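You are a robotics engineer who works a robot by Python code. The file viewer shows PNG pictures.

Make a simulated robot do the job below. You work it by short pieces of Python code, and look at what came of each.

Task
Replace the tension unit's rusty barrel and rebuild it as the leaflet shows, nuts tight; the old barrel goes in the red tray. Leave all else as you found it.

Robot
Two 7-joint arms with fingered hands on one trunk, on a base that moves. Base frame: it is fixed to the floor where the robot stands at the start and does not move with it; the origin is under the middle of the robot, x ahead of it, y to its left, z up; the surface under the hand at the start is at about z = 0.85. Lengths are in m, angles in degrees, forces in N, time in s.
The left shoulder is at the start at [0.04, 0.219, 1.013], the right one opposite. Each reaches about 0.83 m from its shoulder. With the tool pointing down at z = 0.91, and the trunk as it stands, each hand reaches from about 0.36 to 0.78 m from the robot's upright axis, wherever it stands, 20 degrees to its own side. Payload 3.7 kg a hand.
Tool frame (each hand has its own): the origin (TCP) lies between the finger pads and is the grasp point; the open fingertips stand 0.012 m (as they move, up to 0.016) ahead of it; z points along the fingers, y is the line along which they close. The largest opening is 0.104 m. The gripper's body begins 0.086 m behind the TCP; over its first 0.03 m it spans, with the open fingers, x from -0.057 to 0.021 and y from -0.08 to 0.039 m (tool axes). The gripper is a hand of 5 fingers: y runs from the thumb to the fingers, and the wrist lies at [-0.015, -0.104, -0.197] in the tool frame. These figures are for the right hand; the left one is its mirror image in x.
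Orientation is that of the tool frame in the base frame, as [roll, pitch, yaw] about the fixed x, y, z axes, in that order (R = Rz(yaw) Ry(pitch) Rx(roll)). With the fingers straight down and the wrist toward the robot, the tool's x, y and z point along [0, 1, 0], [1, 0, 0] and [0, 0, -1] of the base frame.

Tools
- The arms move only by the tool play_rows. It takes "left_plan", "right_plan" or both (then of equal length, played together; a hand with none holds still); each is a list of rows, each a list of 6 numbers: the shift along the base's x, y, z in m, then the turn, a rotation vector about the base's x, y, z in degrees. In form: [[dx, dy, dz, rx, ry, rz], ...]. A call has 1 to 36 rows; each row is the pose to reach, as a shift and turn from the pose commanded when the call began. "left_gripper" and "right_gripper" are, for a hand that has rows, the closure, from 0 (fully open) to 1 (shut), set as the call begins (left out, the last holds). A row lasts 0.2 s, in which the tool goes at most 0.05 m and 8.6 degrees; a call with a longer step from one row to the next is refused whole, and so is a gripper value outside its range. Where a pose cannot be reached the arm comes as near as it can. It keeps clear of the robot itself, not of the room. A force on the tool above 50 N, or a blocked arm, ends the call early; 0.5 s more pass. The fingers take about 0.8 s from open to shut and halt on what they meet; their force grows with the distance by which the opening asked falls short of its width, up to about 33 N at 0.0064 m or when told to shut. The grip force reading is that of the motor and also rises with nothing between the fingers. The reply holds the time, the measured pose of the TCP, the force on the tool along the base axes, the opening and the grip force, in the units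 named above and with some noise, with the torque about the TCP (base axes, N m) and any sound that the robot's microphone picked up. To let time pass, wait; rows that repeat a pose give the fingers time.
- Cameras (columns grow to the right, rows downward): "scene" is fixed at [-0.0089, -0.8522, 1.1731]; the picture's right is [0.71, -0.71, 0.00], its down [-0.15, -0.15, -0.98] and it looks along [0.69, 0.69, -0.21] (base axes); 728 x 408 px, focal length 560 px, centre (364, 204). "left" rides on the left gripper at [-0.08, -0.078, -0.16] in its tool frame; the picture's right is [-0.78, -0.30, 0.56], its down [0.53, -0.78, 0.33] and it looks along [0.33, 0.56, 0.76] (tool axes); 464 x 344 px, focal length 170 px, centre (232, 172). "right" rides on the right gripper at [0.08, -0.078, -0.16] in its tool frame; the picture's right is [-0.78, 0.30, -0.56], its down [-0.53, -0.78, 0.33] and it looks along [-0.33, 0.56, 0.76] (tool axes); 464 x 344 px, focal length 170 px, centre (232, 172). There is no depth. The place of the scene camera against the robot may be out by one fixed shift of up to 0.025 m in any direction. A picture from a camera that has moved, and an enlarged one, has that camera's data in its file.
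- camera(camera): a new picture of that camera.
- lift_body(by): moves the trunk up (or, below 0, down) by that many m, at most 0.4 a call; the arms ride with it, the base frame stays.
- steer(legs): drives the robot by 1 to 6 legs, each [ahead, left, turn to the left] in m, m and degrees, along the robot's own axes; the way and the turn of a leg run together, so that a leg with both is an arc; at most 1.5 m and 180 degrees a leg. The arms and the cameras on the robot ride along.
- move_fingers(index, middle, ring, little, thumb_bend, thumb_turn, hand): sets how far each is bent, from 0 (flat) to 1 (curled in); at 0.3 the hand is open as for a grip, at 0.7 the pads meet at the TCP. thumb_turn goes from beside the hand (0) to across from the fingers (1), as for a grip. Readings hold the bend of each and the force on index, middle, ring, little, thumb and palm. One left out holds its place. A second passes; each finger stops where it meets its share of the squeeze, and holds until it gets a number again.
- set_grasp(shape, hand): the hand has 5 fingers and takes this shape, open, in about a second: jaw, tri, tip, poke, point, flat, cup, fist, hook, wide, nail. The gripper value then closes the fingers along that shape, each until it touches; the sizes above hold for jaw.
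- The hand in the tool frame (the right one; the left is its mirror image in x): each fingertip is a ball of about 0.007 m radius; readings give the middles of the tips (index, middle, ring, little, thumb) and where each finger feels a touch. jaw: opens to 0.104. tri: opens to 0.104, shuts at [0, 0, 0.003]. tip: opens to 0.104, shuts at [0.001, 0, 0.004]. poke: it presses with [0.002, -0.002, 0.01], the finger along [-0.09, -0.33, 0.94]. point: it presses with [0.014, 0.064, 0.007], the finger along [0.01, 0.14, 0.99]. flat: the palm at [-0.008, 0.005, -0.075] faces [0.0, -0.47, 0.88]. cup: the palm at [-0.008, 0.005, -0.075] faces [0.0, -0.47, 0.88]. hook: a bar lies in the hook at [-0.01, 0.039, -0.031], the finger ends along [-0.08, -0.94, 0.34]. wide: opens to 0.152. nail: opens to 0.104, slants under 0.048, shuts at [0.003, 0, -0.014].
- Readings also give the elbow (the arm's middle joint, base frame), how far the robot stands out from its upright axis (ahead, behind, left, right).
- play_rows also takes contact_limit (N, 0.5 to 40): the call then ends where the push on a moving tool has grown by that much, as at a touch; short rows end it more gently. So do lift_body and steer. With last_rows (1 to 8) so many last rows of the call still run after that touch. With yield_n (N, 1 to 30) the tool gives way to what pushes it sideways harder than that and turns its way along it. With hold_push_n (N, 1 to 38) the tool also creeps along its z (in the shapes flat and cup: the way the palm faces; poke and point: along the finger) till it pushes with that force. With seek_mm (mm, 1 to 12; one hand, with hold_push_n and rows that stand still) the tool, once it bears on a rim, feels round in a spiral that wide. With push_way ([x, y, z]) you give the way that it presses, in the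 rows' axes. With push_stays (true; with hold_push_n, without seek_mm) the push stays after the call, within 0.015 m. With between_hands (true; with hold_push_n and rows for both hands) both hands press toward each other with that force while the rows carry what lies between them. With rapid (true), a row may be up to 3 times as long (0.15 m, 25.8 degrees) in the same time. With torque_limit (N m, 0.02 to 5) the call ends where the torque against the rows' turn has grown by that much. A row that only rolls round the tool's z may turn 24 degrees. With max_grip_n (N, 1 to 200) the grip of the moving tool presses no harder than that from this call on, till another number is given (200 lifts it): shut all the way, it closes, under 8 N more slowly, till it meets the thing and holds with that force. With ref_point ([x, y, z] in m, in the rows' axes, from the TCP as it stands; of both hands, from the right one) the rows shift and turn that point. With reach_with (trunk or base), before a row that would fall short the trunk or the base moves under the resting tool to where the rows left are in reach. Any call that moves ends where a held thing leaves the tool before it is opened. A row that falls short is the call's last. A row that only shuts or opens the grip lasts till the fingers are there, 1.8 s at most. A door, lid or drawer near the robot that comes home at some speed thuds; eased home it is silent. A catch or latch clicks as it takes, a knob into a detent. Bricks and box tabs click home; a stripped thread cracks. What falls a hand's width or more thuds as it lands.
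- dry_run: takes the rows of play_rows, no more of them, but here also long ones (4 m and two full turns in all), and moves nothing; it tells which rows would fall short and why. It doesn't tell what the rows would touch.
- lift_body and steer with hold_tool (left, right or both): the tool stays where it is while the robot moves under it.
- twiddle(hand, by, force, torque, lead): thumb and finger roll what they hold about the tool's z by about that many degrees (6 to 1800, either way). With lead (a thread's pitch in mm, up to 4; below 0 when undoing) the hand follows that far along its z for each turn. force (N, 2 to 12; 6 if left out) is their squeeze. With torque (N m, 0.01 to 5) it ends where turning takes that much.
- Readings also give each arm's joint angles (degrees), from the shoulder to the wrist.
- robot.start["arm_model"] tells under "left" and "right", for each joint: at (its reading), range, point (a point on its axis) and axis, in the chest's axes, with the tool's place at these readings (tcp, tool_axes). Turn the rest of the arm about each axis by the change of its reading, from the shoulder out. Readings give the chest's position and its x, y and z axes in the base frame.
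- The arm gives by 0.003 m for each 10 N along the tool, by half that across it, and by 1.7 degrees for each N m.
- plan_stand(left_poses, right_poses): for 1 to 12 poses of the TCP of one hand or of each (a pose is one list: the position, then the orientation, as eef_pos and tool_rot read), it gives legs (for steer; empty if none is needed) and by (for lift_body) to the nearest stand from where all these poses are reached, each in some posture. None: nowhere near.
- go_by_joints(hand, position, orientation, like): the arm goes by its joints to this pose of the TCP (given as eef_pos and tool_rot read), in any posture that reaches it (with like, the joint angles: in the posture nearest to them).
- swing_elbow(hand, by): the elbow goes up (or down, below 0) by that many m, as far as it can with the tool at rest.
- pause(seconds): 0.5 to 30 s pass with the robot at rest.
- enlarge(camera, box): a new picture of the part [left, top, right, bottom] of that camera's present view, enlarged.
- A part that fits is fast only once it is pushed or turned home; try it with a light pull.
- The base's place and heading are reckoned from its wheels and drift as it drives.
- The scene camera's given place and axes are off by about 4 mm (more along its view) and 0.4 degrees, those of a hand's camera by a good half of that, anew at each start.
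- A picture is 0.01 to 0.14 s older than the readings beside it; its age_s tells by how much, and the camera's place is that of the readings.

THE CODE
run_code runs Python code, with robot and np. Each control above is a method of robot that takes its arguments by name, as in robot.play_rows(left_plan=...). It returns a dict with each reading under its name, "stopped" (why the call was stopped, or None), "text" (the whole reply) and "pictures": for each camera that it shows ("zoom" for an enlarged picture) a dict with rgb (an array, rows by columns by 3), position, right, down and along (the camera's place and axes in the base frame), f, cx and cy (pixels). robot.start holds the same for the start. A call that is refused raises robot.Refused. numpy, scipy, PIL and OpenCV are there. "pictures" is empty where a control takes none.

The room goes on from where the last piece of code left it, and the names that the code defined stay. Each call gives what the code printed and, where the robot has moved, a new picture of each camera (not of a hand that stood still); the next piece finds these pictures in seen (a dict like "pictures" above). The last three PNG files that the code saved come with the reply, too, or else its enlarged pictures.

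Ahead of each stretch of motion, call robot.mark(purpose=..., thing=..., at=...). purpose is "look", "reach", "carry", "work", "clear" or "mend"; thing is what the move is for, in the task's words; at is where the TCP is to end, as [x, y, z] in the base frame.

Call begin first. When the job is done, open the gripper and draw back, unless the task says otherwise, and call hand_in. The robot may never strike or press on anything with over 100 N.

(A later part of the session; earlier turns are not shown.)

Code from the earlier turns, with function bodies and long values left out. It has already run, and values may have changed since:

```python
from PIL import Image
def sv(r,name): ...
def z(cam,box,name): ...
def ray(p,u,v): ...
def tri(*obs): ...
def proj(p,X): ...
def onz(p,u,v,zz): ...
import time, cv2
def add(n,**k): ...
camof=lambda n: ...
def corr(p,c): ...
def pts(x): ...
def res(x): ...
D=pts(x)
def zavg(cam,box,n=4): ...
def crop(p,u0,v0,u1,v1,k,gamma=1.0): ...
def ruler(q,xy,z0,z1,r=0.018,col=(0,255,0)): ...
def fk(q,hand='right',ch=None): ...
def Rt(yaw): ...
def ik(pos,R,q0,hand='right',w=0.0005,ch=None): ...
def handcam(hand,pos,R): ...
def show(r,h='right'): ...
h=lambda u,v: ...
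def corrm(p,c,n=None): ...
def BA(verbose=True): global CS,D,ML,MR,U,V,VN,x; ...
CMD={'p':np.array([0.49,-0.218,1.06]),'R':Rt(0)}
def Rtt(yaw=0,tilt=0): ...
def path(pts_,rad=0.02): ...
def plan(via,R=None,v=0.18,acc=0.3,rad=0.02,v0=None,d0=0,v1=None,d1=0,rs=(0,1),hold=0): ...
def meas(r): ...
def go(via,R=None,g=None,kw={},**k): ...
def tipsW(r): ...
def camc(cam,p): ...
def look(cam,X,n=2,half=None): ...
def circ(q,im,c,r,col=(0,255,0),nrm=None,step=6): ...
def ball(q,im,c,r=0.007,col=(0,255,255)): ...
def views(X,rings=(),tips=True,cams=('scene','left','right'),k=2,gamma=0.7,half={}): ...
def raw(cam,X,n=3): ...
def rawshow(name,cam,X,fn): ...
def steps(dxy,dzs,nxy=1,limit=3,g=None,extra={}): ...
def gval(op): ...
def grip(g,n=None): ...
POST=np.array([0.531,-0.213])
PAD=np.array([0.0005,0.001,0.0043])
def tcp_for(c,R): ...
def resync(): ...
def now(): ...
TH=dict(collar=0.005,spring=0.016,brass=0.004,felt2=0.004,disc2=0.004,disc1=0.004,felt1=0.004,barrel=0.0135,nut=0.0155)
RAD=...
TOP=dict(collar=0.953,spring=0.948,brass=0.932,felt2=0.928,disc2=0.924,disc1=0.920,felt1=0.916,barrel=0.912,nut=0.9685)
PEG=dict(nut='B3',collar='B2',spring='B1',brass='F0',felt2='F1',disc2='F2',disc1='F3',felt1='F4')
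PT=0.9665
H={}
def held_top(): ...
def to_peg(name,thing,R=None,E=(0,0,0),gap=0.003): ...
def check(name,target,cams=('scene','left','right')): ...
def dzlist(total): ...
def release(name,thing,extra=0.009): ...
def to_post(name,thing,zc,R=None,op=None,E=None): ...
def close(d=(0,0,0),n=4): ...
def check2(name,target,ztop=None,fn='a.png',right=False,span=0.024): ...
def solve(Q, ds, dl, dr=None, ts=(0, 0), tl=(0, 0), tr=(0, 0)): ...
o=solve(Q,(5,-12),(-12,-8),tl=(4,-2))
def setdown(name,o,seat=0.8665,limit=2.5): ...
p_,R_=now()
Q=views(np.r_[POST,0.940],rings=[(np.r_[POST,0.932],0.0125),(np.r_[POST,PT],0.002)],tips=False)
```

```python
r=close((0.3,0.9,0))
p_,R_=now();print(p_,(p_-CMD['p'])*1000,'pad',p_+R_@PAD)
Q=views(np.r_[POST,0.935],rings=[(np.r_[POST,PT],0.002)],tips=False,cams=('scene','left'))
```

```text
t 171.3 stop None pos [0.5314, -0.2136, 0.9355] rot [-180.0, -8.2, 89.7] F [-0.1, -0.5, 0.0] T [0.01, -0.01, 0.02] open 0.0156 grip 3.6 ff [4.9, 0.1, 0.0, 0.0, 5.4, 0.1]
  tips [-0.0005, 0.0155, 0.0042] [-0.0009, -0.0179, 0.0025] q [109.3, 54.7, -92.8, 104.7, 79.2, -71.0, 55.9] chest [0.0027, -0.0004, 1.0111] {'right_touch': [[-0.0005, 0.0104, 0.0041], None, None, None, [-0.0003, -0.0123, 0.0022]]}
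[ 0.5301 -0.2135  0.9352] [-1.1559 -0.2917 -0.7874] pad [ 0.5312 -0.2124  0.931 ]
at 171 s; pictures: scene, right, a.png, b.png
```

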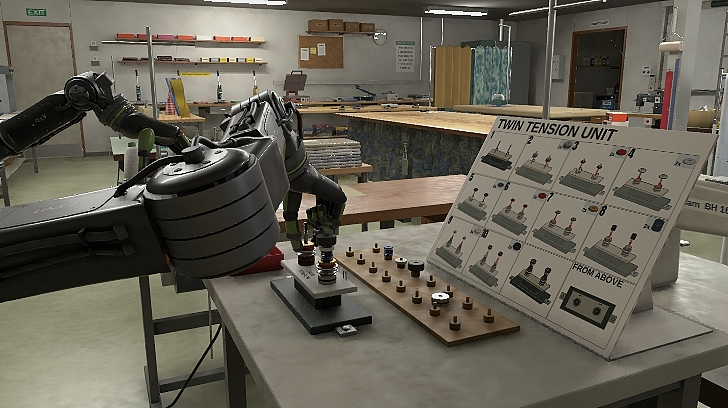

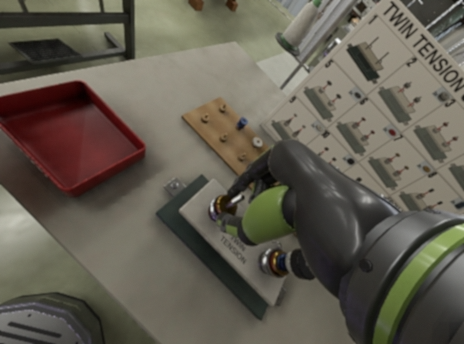

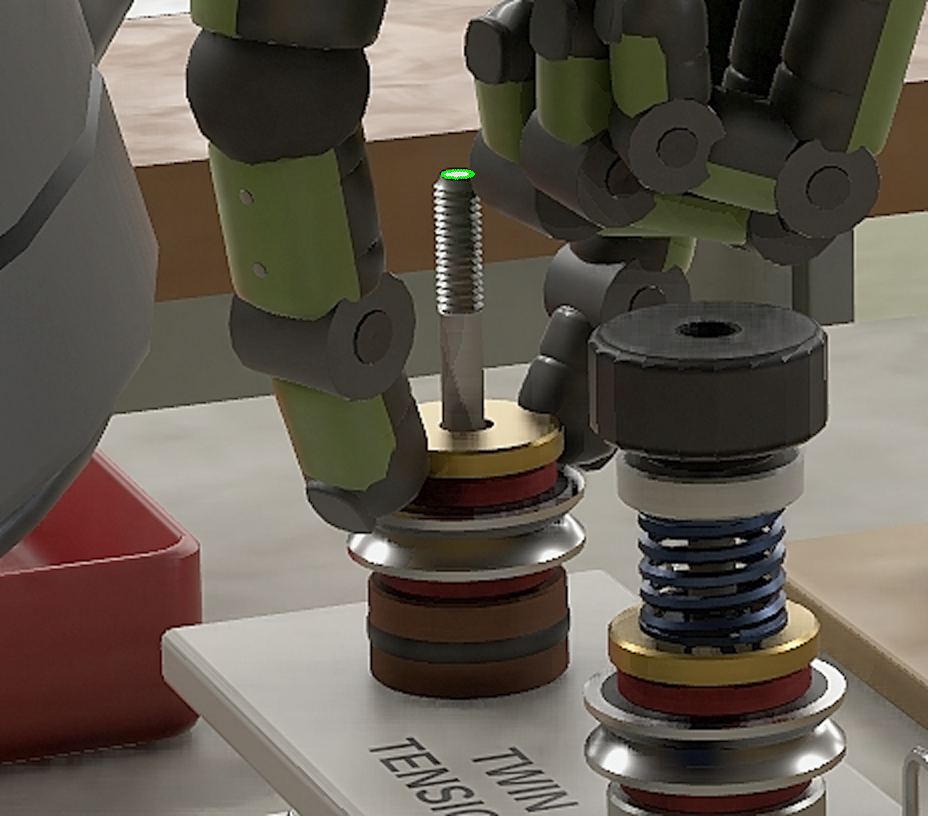

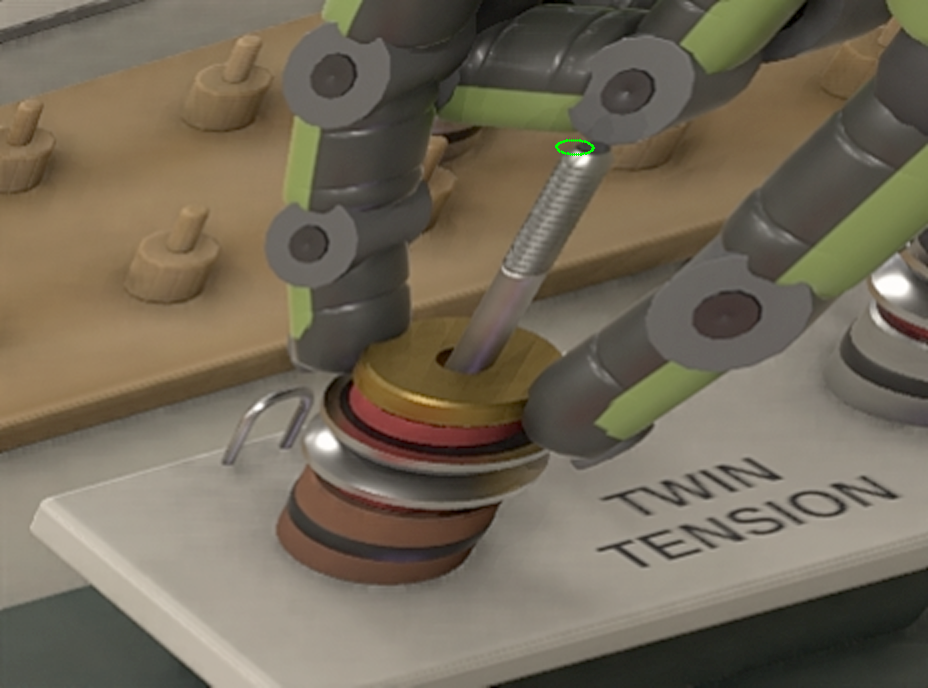

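```python
H['dxy']=np.array([0.0006,-0.0001])
r=to_peg('brass','brass washer',E=(0.3,0.8,0.0))
Q=check2('brass',D['F0'],right=True)
```

```text
part top in tool [-0.0769  1.4482  3.2268]
t 174.8 stop None pos [0.6973, -0.1379, 0.8858] rot [-180.0, -8.1, 89.8] F [0.3, -0.4, -0.1] T [-0.01, 0.03, -0.01] open 0.0162 grip 3.9 ff [4.7, 0.0, 0.1, 0.0, 4.7, 0.0]
  tips [-0.0005, 0.0155, 0.0042] [-0.0012, -0.0175, 0.0031] q [98.5, 23.2, -92.9, 56.9, 80.0, -60.2, 40.5] chest [0.0026, -0.0004, 1.0111] {'right_touch': [[0.0001, 0.0104, 0.0052], None, None, None, [-0.0015, -0.0136, 0.0025]]}
  rows 15 meas-cmd [ 0.4 -1.1  0.7]
at 175 s; pictures: scene, right, a.png, b.png, c.png
```

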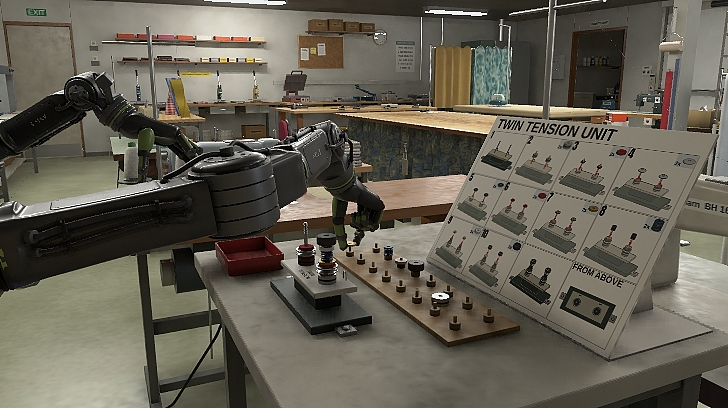

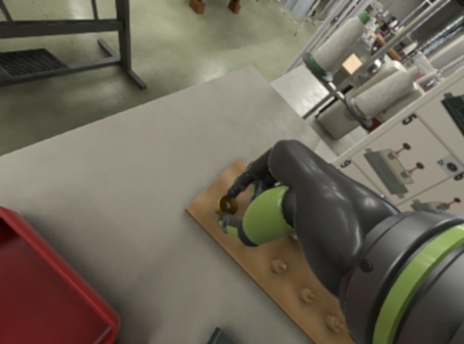

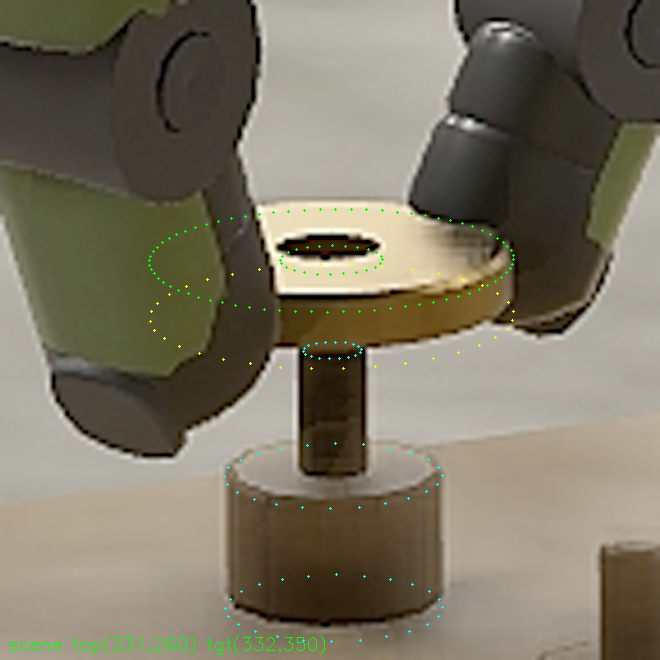

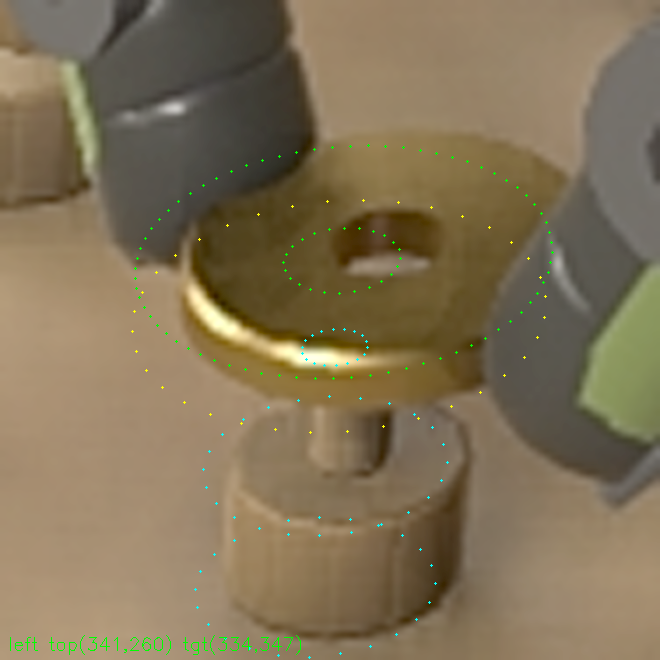

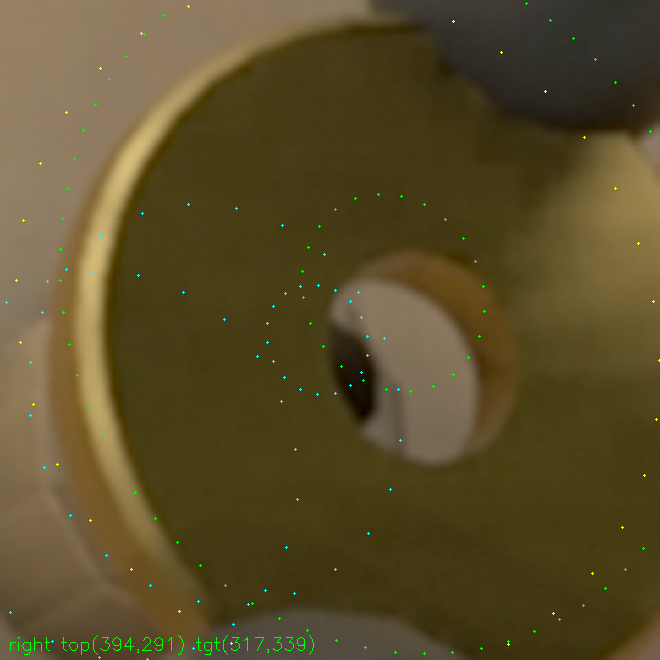

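```python
o=solve(Q,(-2,-14),(46,-17),tl=(22,-2))
r=setdown('brass',o)
Q=check2('brass',D['F0'],ztop=0.8665+0.004)
```

```text
offset mm [-1.069  -0.7919  1.3152] resid [0.12 0.12]
t 176.6 stop None pos [0.6977, -0.1355, 0.8726] rot [-180.0, -8.2, 89.7] F [0.0, -0.4, 1.7] T [0.02, 0.02, -0.01] open 0.0154 grip 3.4 ff [4.6, 0.0, 0.0, 0.1, 4.5, 0.0]
  tips [-0.0005, 0.0155, 0.0042] [-0.0002, -0.0186, 0.0028] q [97.8, 23.0, -94.4, 57.0, 80.0, -58.4, 41.2] chest [0.0023, 0.0005, 1.0125] {'right_touch': [[-0.0003, 0.0094, 0.0033], None, None, None, [0.0002, -0.0125, 0.0032]]}
  moved [  0.4   2.4 -13.2] asked [  1.1   0.8 -12.2] None
at 177 s; pictures: scene, right, a.png, b.png
```

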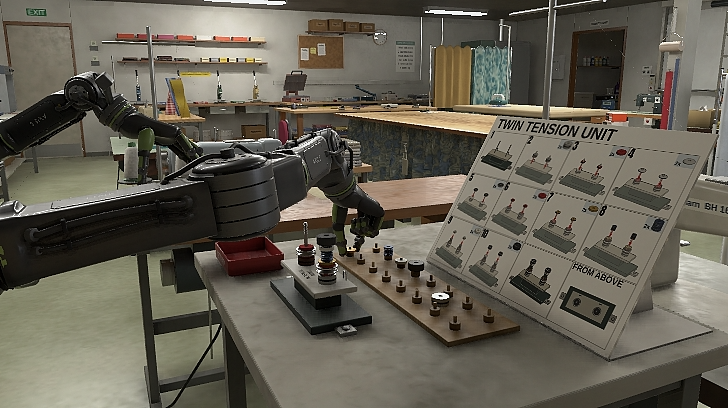

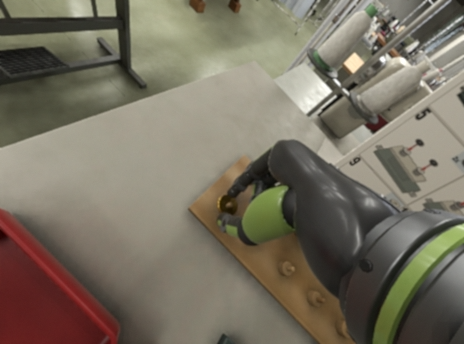

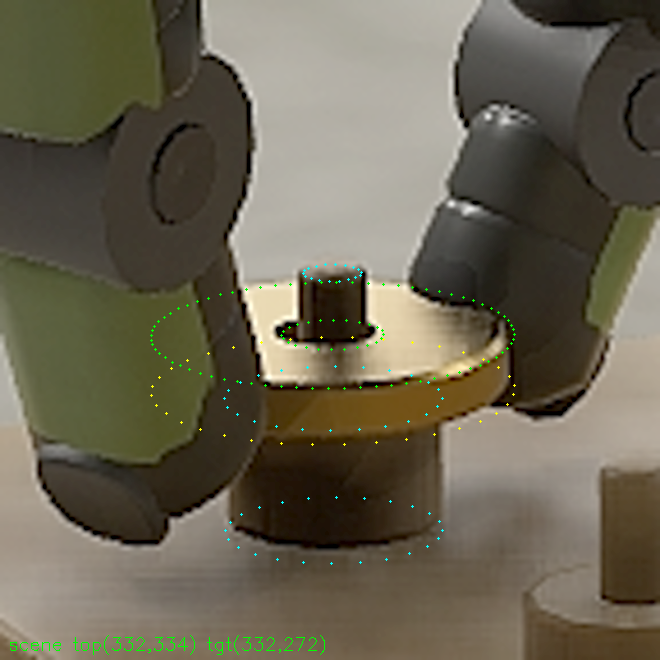

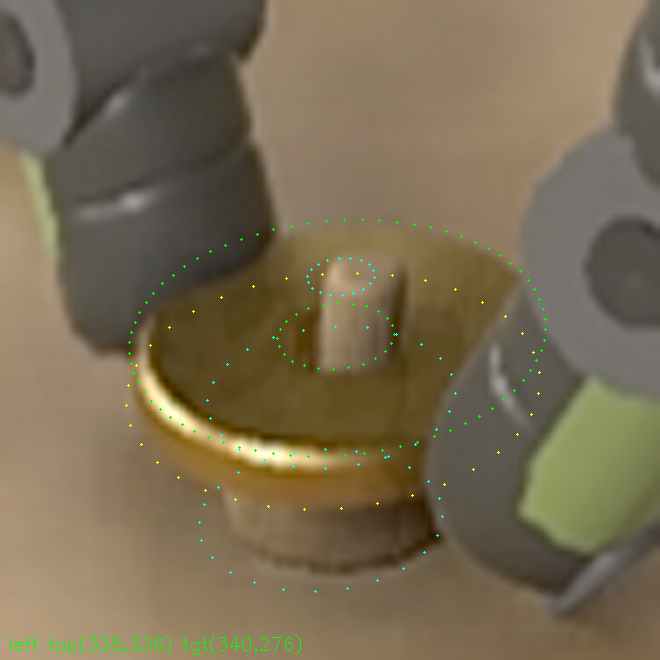

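```python
release('brass','brass washer')
TH['pair']=0.008;RAD['pair']=0.0155;TOP['pair']=0.928;PEG['pair']='F1';PEG['disc1']='F2';PEG['felt1']='F3'
EP=np.array([-1.2,-0.6,-0.7])
r=to_post('pair','upper disc with its felt',0.9233)
p_,R_=now();print(p_,(p_-CMD['p'])*1000,'pad',p_+R_@PAD)
Q=views(np.r_[POST,0.935],rings=[(np.r_[POST,0.924],0.0155),(np.r_[POST,PT],0.002)],tips=False)
```

```text
t 178.1 stop None pos [0.6976, -0.135, 0.8724] rot [-180.0, -8.2, 89.8] F [0.4, 0.6, -0.5] T [0.04, 0.0, 0.01] open 0.0387 grip 0.1 ff [0.0, 0.0, 0.1, 0.0, 0.1, 0.0]
  tips [0.0002, 0.0259, 0.004] [0.0008, -0.0253, 0.003] q [97.8, 23.0, -94.4, 57.0, 80.0, -58.4, 41.2] chest [0.0023, 0.0007, 1.0125] {}
t 181.2 stop None pos [0.5301, -0.2141, 0.9282] rot [-180.0, -8.2, 89.7] F [0.2, -0.8, 0.2] T [0.0, -0.01, -0.03] open 0.0441 grip 0.0 ff [0.0, 0.0, 0.1, 0.0, 0.0, 0.1]
  tips [-0.0004, 0.0291, 0.0036] [0.0001, -0.0299, 0.0024] q [109.2, 55.2, -94.2, 105.4, 78.6, -69.6, 56.6] chest [0.0012, -0.0001, 1.0121] {}
  rows 13 meas-cmd [-1.1 -0.6  0. ]
[ 0.5286 -0.215   0.9277] [-2.6208 -1.5451 -0.4982] pad [ 0.5296 -0.2139  0.9235]
at 181 s; pictures: scene, right, a.png, b.png, c.png
```

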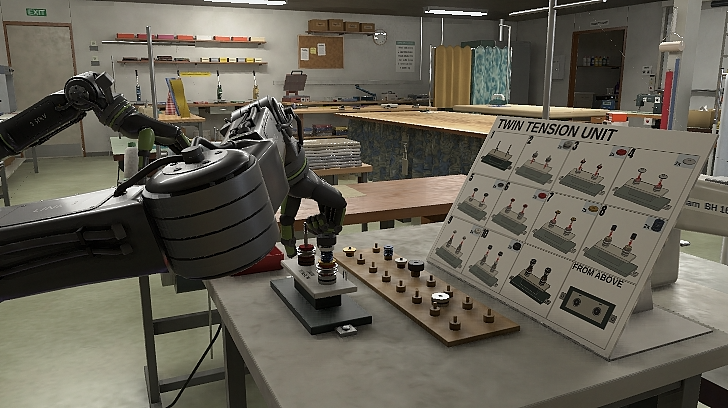

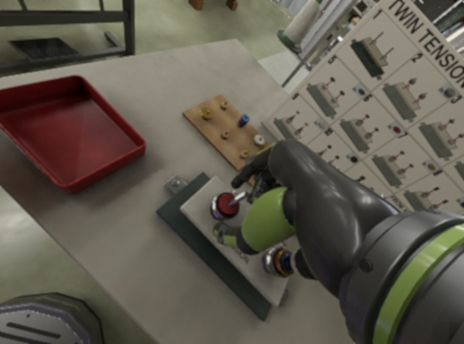

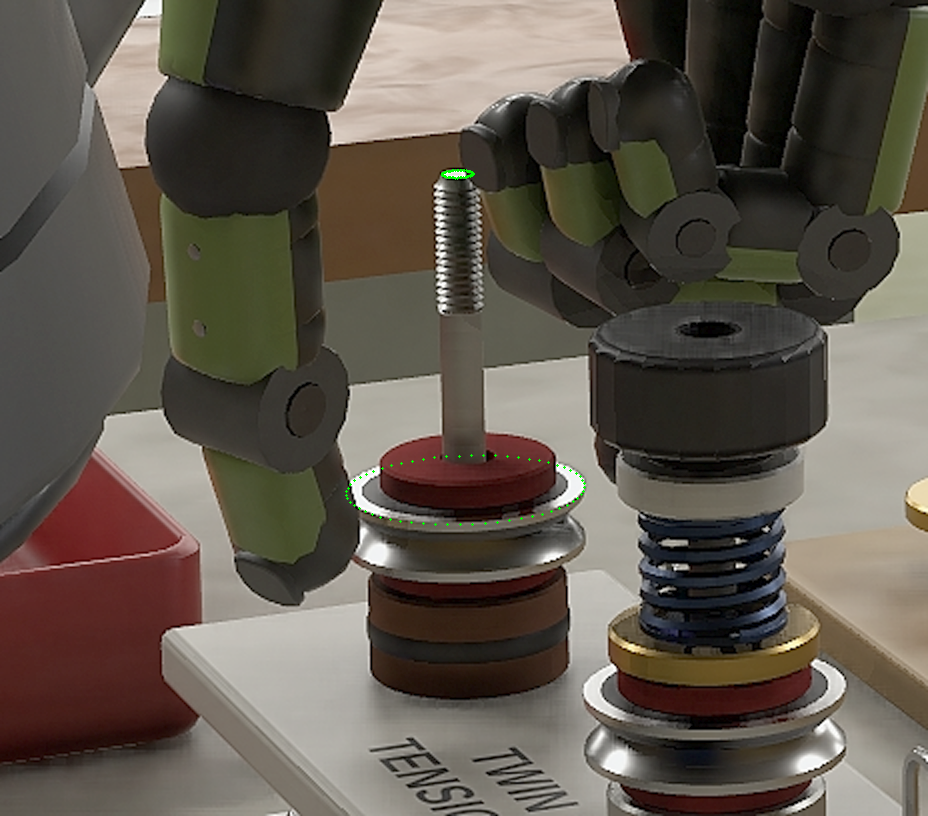

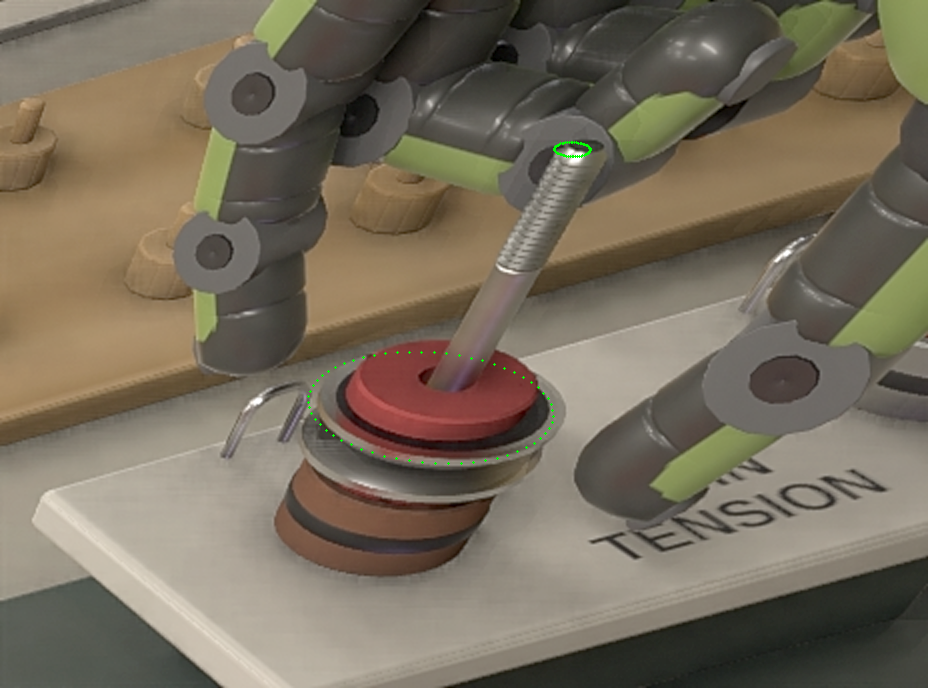

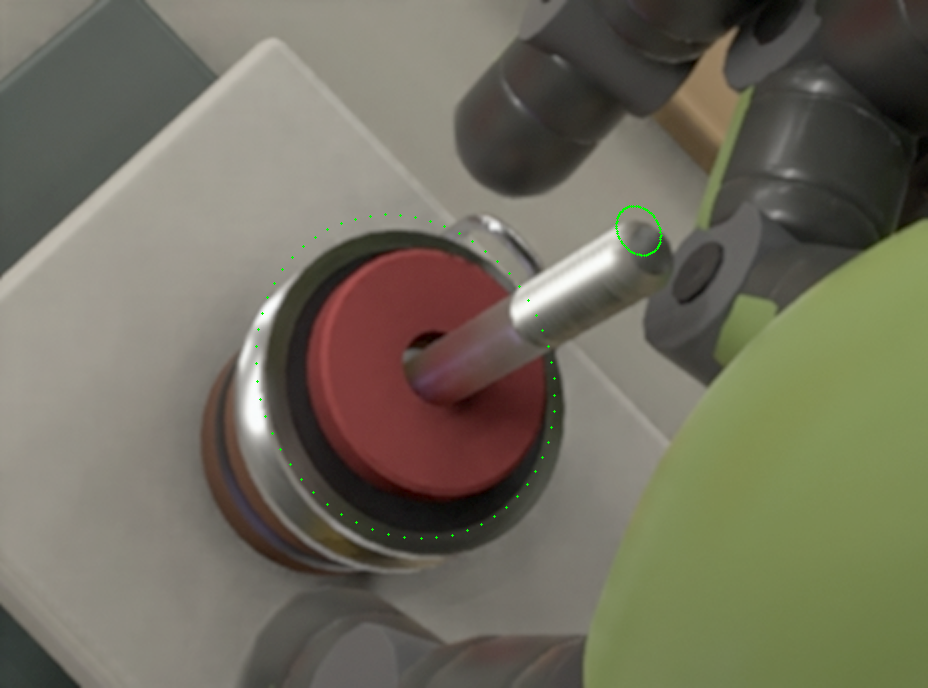

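```python
r=close((0.3,-0.3,0))
robot.mark(purpose='carry',thing='upper disc with its felt',at=[0.68,-0.184,0.874])
Q=views(np.r_[POST,0.930],rings=[(np.r_[POST,PT],0.002)],tips=False,cams=('scene','left'))
```

```text
t 183.0 stop None pos [0.53, -0.214, 0.9283] rot [-180.0, -8.2, 89.8] F [-1.2, -0.5, -1.0] T [-0.01, -0.03, 0.01] open 0.0293 grip 3.1 ff [2.3, 0.1, 0.1, 0.0, 2.7, 0.0]
  tips [0.0004, 0.0202, 0.0034] [0.0002, -0.0219, 0.0026] q [109.2, 55.2, -94.2, 105.4, 78.6, -69.6, 56.6] chest [0.0012, -0.0001, 1.0121] {'right_touch': [[0.0006, 0.0154, 0.0039], None, None, None, [0.0008, -0.0165, 0.0038]]}
at 183 s; pictures: scene, right, a.png, b.png
```

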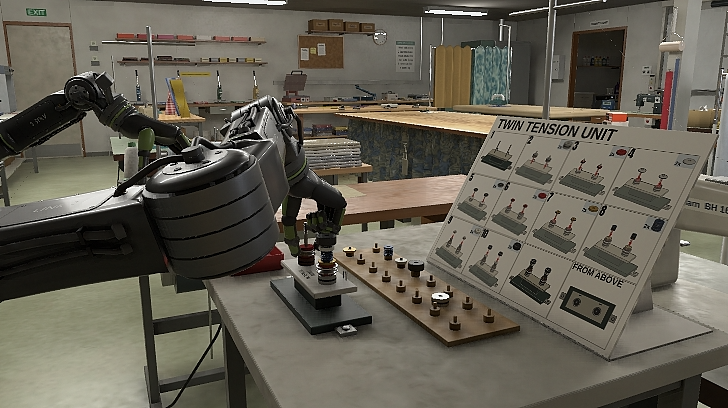

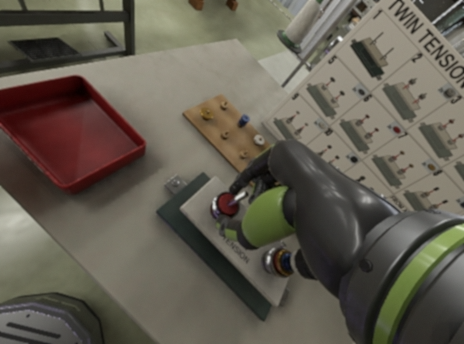

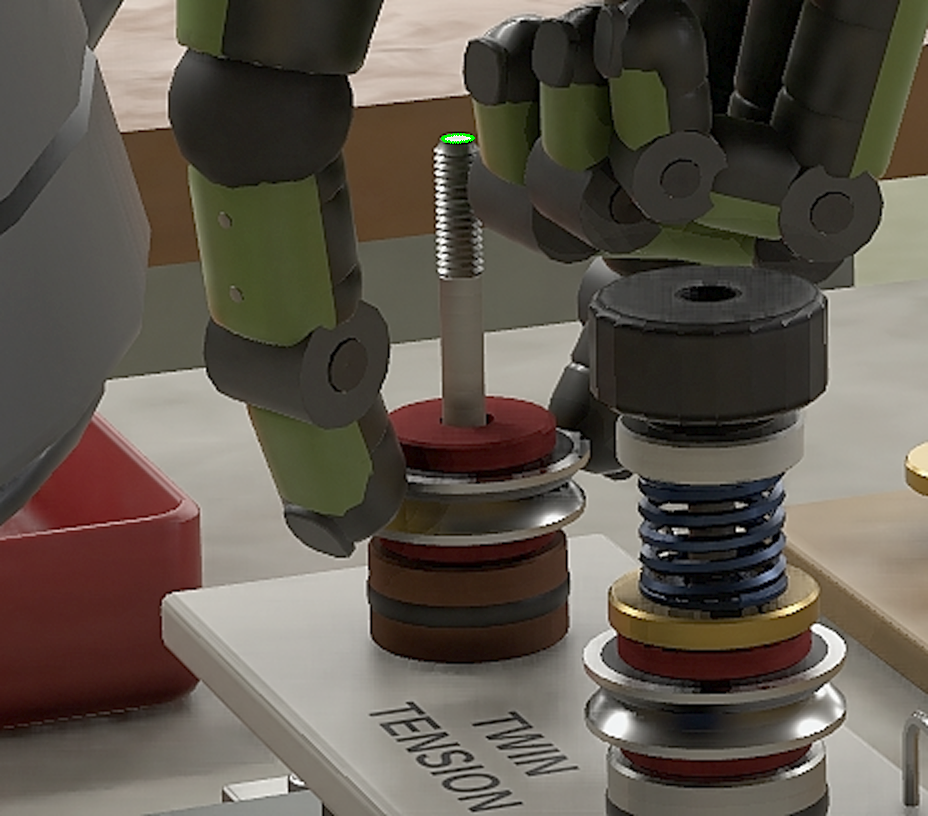

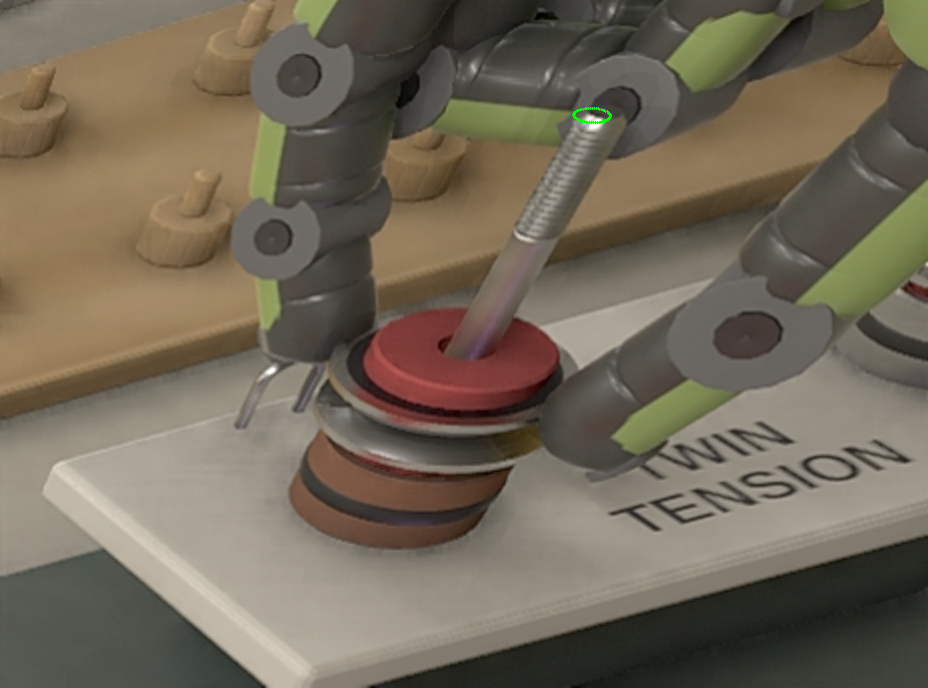

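```python
H['dxy']=np.array([0.0003,-0.0002])
r=to_peg('pair','upper disc with its felt',E=(-0.5,0.2,0.5))
Q=check2('pair',D['F1'],right=False)
Q3=look('right',held_top());Image.fromarray(crop(Q3,0,0,464,344,2,0.7)['rgb']).save('c.png')
```

```text
part top in tool [1.7811 2.7979 0.0703]
t 186.2 stop None pos [0.6796, -0.1867, 0.8852] rot [-180.0, -8.2, 89.7] F [-0.3, 0.3, 0.3] T [0.01, 0.02, -0.02] open 0.0294 grip 3.8 ff [2.8, 0.0, 0.0, 0.1, 2.7, 0.1]
  tips [-0.0005, 0.0199, 0.0031] [0.0002, -0.0219, 0.0026] q [99.5, 31.9, -94.3, 64.9, 81.1, -59.5, 39.7] chest [0.0021, 0.0005, 1.0119] {'right_touch': [[-0.0011, 0.0149, 0.0036], None, None, None, [0.0001, -0.016, 0.0039]]}
  rows 15 meas-cmd [ 0.5 -2.1 -0.1]
at 186 s; pictures: scene, right, a.png, b.png, c.png
```

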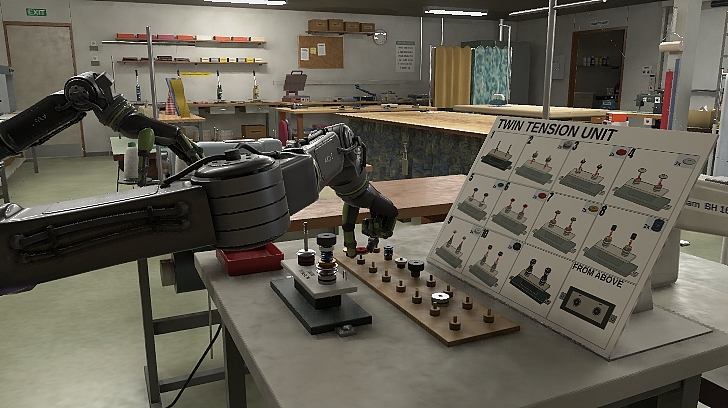

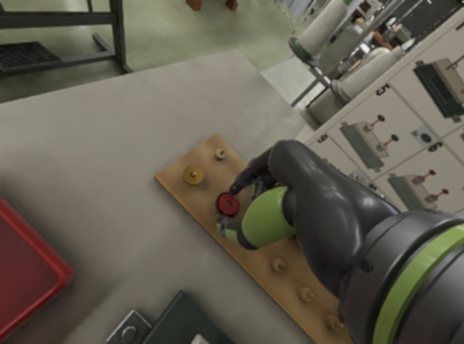

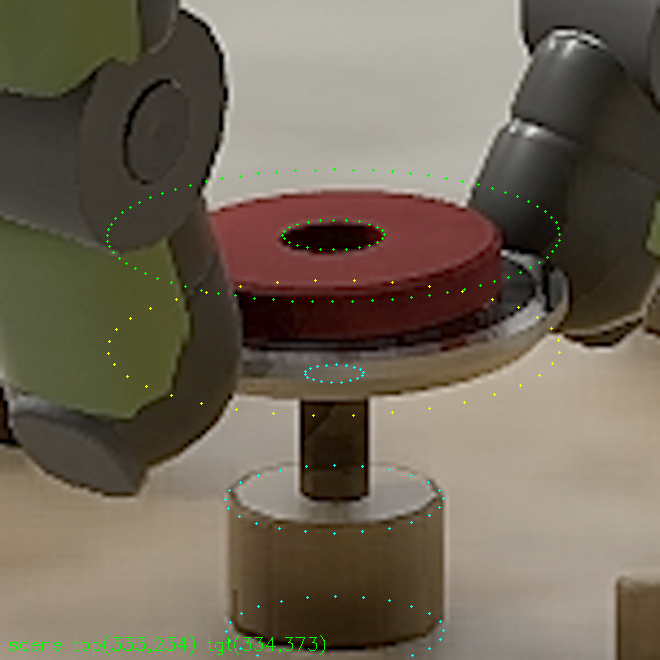

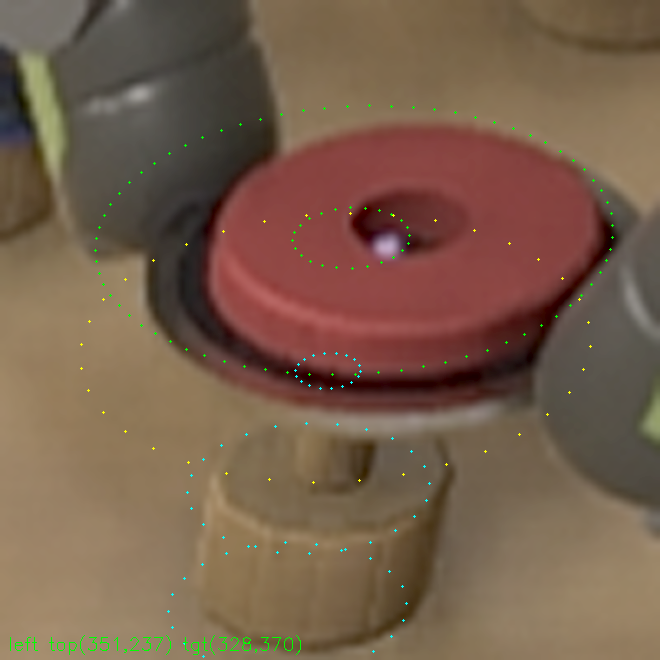

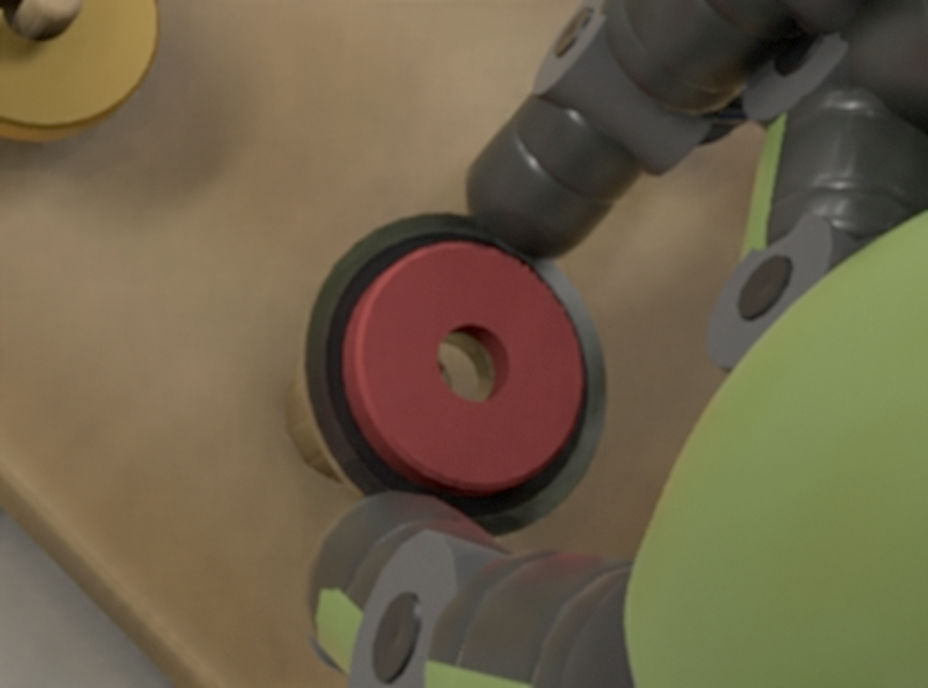

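```python
o=solve(Q,(4,3),(58,-17),tl=(20,-2))
r=setdown('pair',o)
Q=check2('pair',D['F1'],ztop=0.8665+0.008)
```

```text
offset mm [-1.3076 -1.7645  0.6013] resid [0.13 0.13]
t 187.9 stop None pos [0.6804, -0.1843, 0.875] rot [-180.0, -8.2, 89.7] F [0.0, -0.5, 0.3] T [-0.02, 0.0, -0.01] open 0.0259 grip 2.6 ff [2.9, 0.1, 0.0, 0.0, 3.2, 0.0]
  tips [0.0006, 0.0197, 0.0036] [-0.0018, -0.0211, 0.0033] q [98.5, 31.6, -94.4, 64.7, 80.4, -58.5, 40.1] chest [0.002, 0.0006, 1.0119] {'right_touch': [[0.0, 0.0143, 0.0044], None, None, None, [0.0006, -0.0149, 0.0043]]}
  moved [  0.8   2.4 -10.2] asked [  1.3   1.8 -11. ] None
at 188 s; pictures: scene, right, a.png, b.png
```

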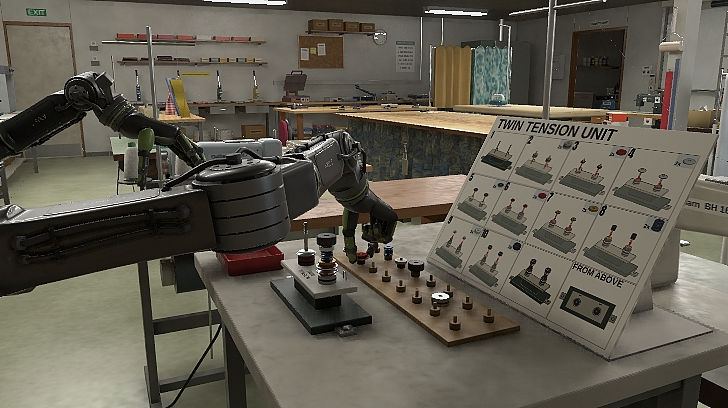

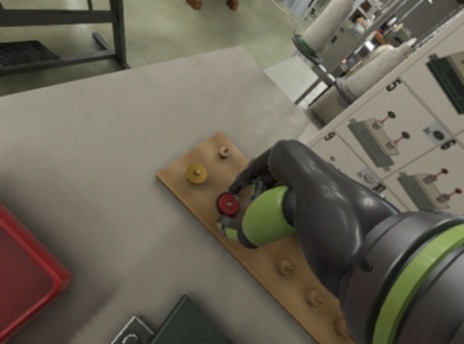

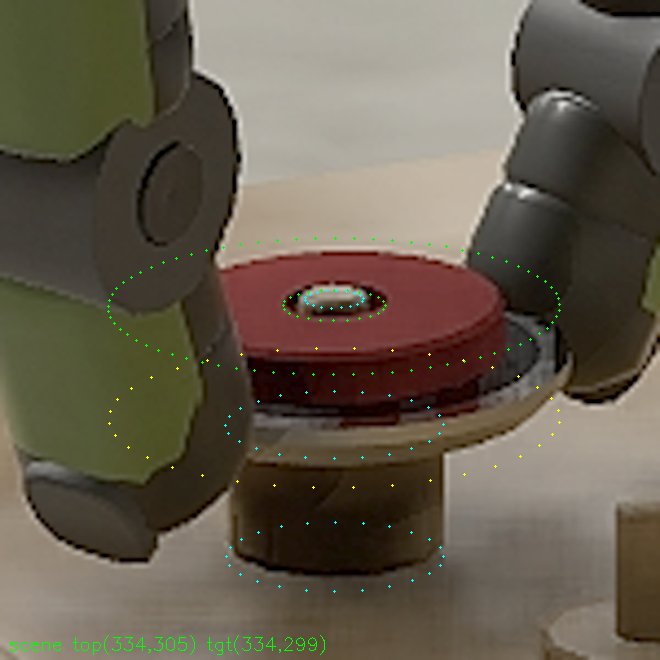

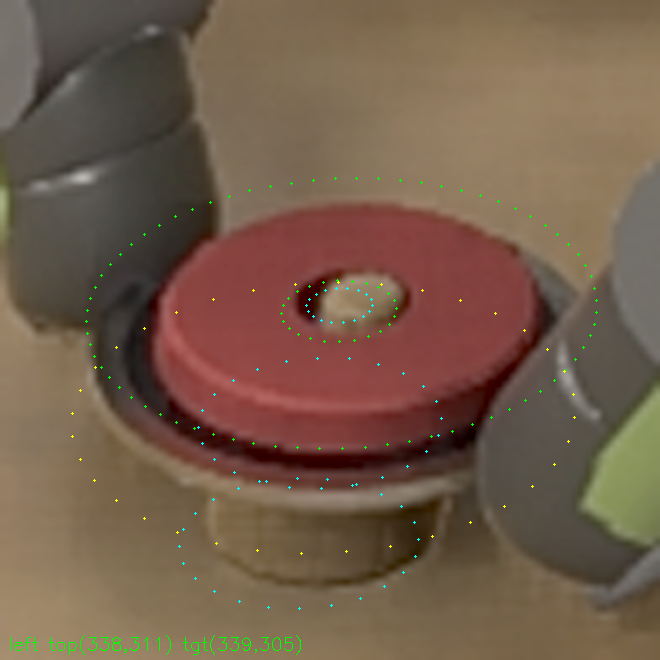

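```python
release('pair','upper disc with its felt')
R25=Rtt(25,8)
EP=np.array([-1.4,-0.3,-0.3])
r=to_post('disc1','lower disc',0.917,R=R25)
p_,R_=now();print(p_,(p_-CMD['p'])*1000,'pad',p_+R_@PAD)
Q=views(np.r_[POST,0.930],rings=[(np.r_[POST,0.917],0.0155),(np.r_[POST,PT],0.002)],tips=False)
```

```text
t 189.4 stop None pos [0.6805, -0.1841, 0.8749] rot [-180.0, -8.2, 89.8] F [0.5, 0.1, -0.2] T [-0.01, 0.02, 0.0] open 0.0412 grip 0.1 ff [0.0, 0.1, 0.0, 0.0, 0.0, 0.1]
  tips [0.0001, 0.0274, 0.0043] [0.0006, -0.0293, 0.003] q [98.5, 31.6, -94.4, 64.7, 80.4, -58.5, 40.1] chest [0.0021, 0.0006, 1.0119] {}
t 192.5 stop None pos [0.5321, -0.2152, 0.9211] rot [179.8, -8.3, 114.8] F [-0.4, 0.8, -0.9] T [0.04, -0.01, -0.02] open 0.0424 grip 0.2 ff [0.0, 0.0, 0.0, 0.1, 0.0, 0.0]
  tips [0.0, 0.0295, 0.0038] [0.0, -0.0296, 0.0025] q [101.4, 56.6, -86.4, 97.3, 93.9, -64.5, 20.2] chest [0.0034, -0.0007, 1.0109] {}
  rows 13 meas-cmd [ 0.1 -1.1 -0.4]
[ 0.5297 -0.2156  0.9198] [-2.2967 -1.4762 -1.6755] pad [ 0.5301 -0.2141  0.9156]
at 192 s; pictures: scene, right, a.png, b.png, c.png
```

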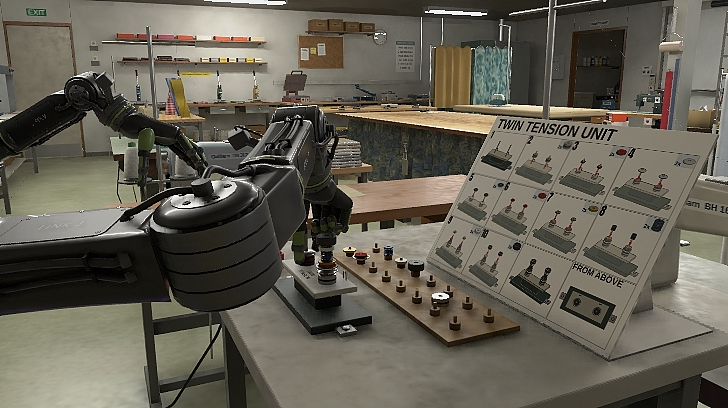

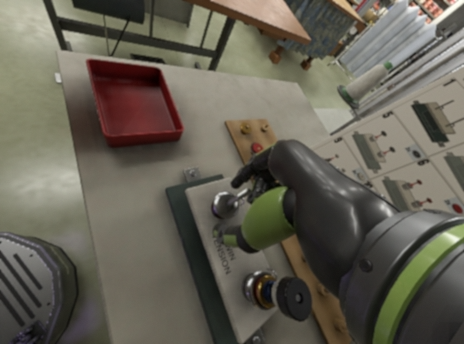

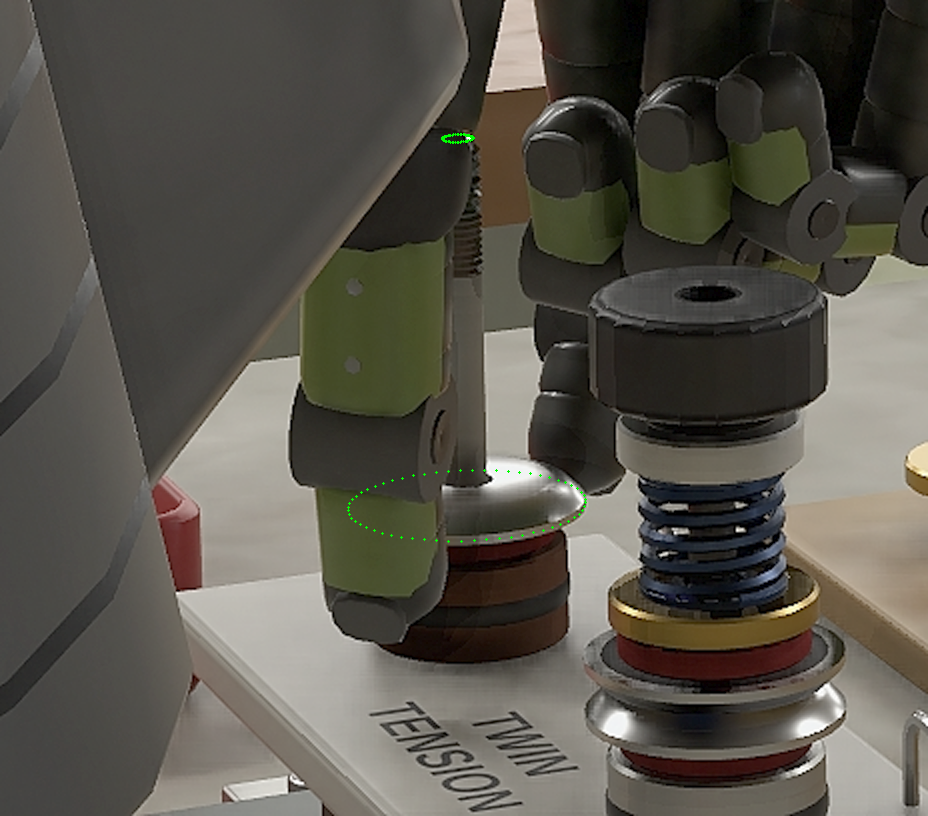

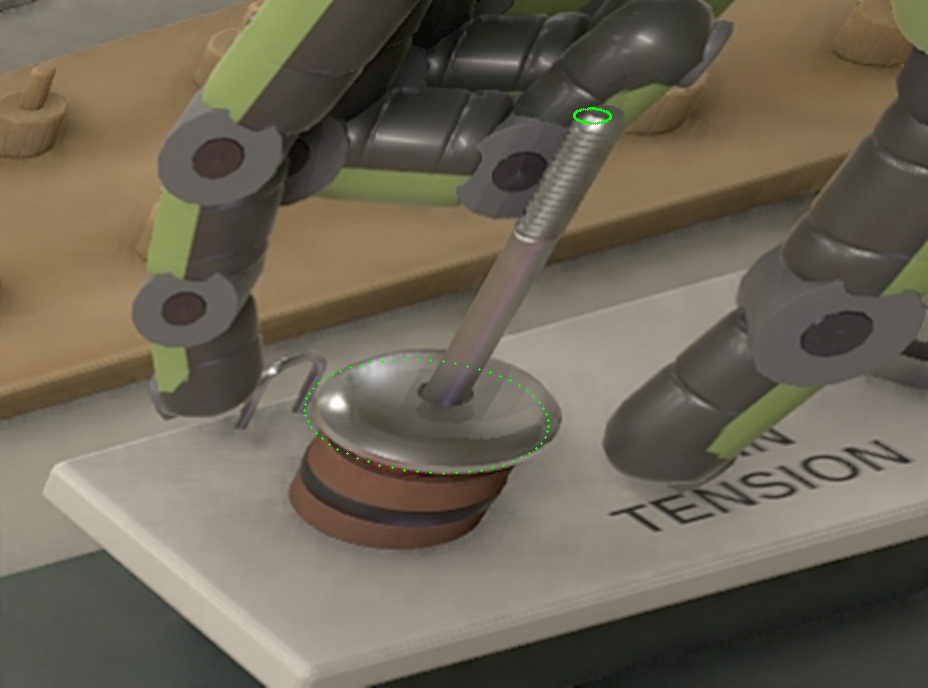

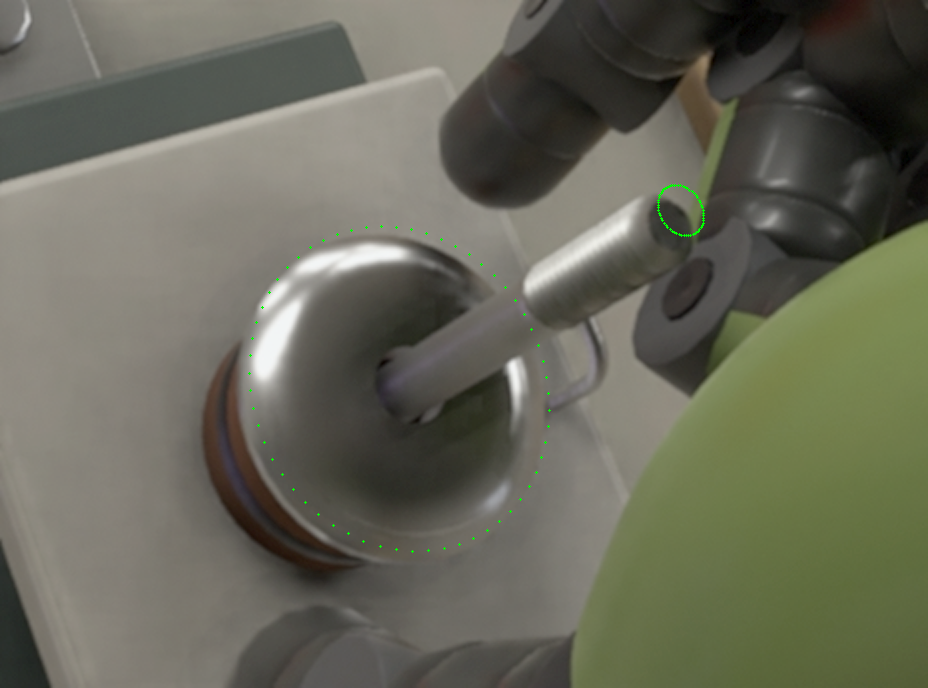

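```python
r=close((0,0,0))
p_,R_=now();print(p_,(p_-CMD['p'])*1000,'pad',p_+R_@PAD)
Q=views(np.r_[POST,0.925],rings=[(np.r_[POST,PT],0.002)],tips=False,cams=('left','right'))
```

```text
t 193.8 stop None pos [0.532, -0.2154, 0.921] rot [179.8, -8.4, 114.8] F [-0.5, -0.5, 0.3] T [-0.01, 0.02, 0.05] open 0.0257 grip 3.8 ff [3.9, 0.0, 0.0, 0.0, 4.0, 0.0]
  tips [0.0, 0.0192, 0.0033] [0.0004, -0.0217, 0.0028] q [101.4, 56.6, -86.4, 97.3, 93.9, -64.5, 20.2] chest [0.0033, -0.0007, 1.0109] {'right_touch': [[0.0011, 0.0143, 0.0038], None, None, None, [-0.0011, -0.0159, 0.0028]]}
[ 0.5296 -0.2157  0.9197] [-2.3395 -1.5826 -1.798 ] pad [ 0.5301 -0.2142  0.9155]
at 194 s; pictures: scene, right, a.png, b.png
```

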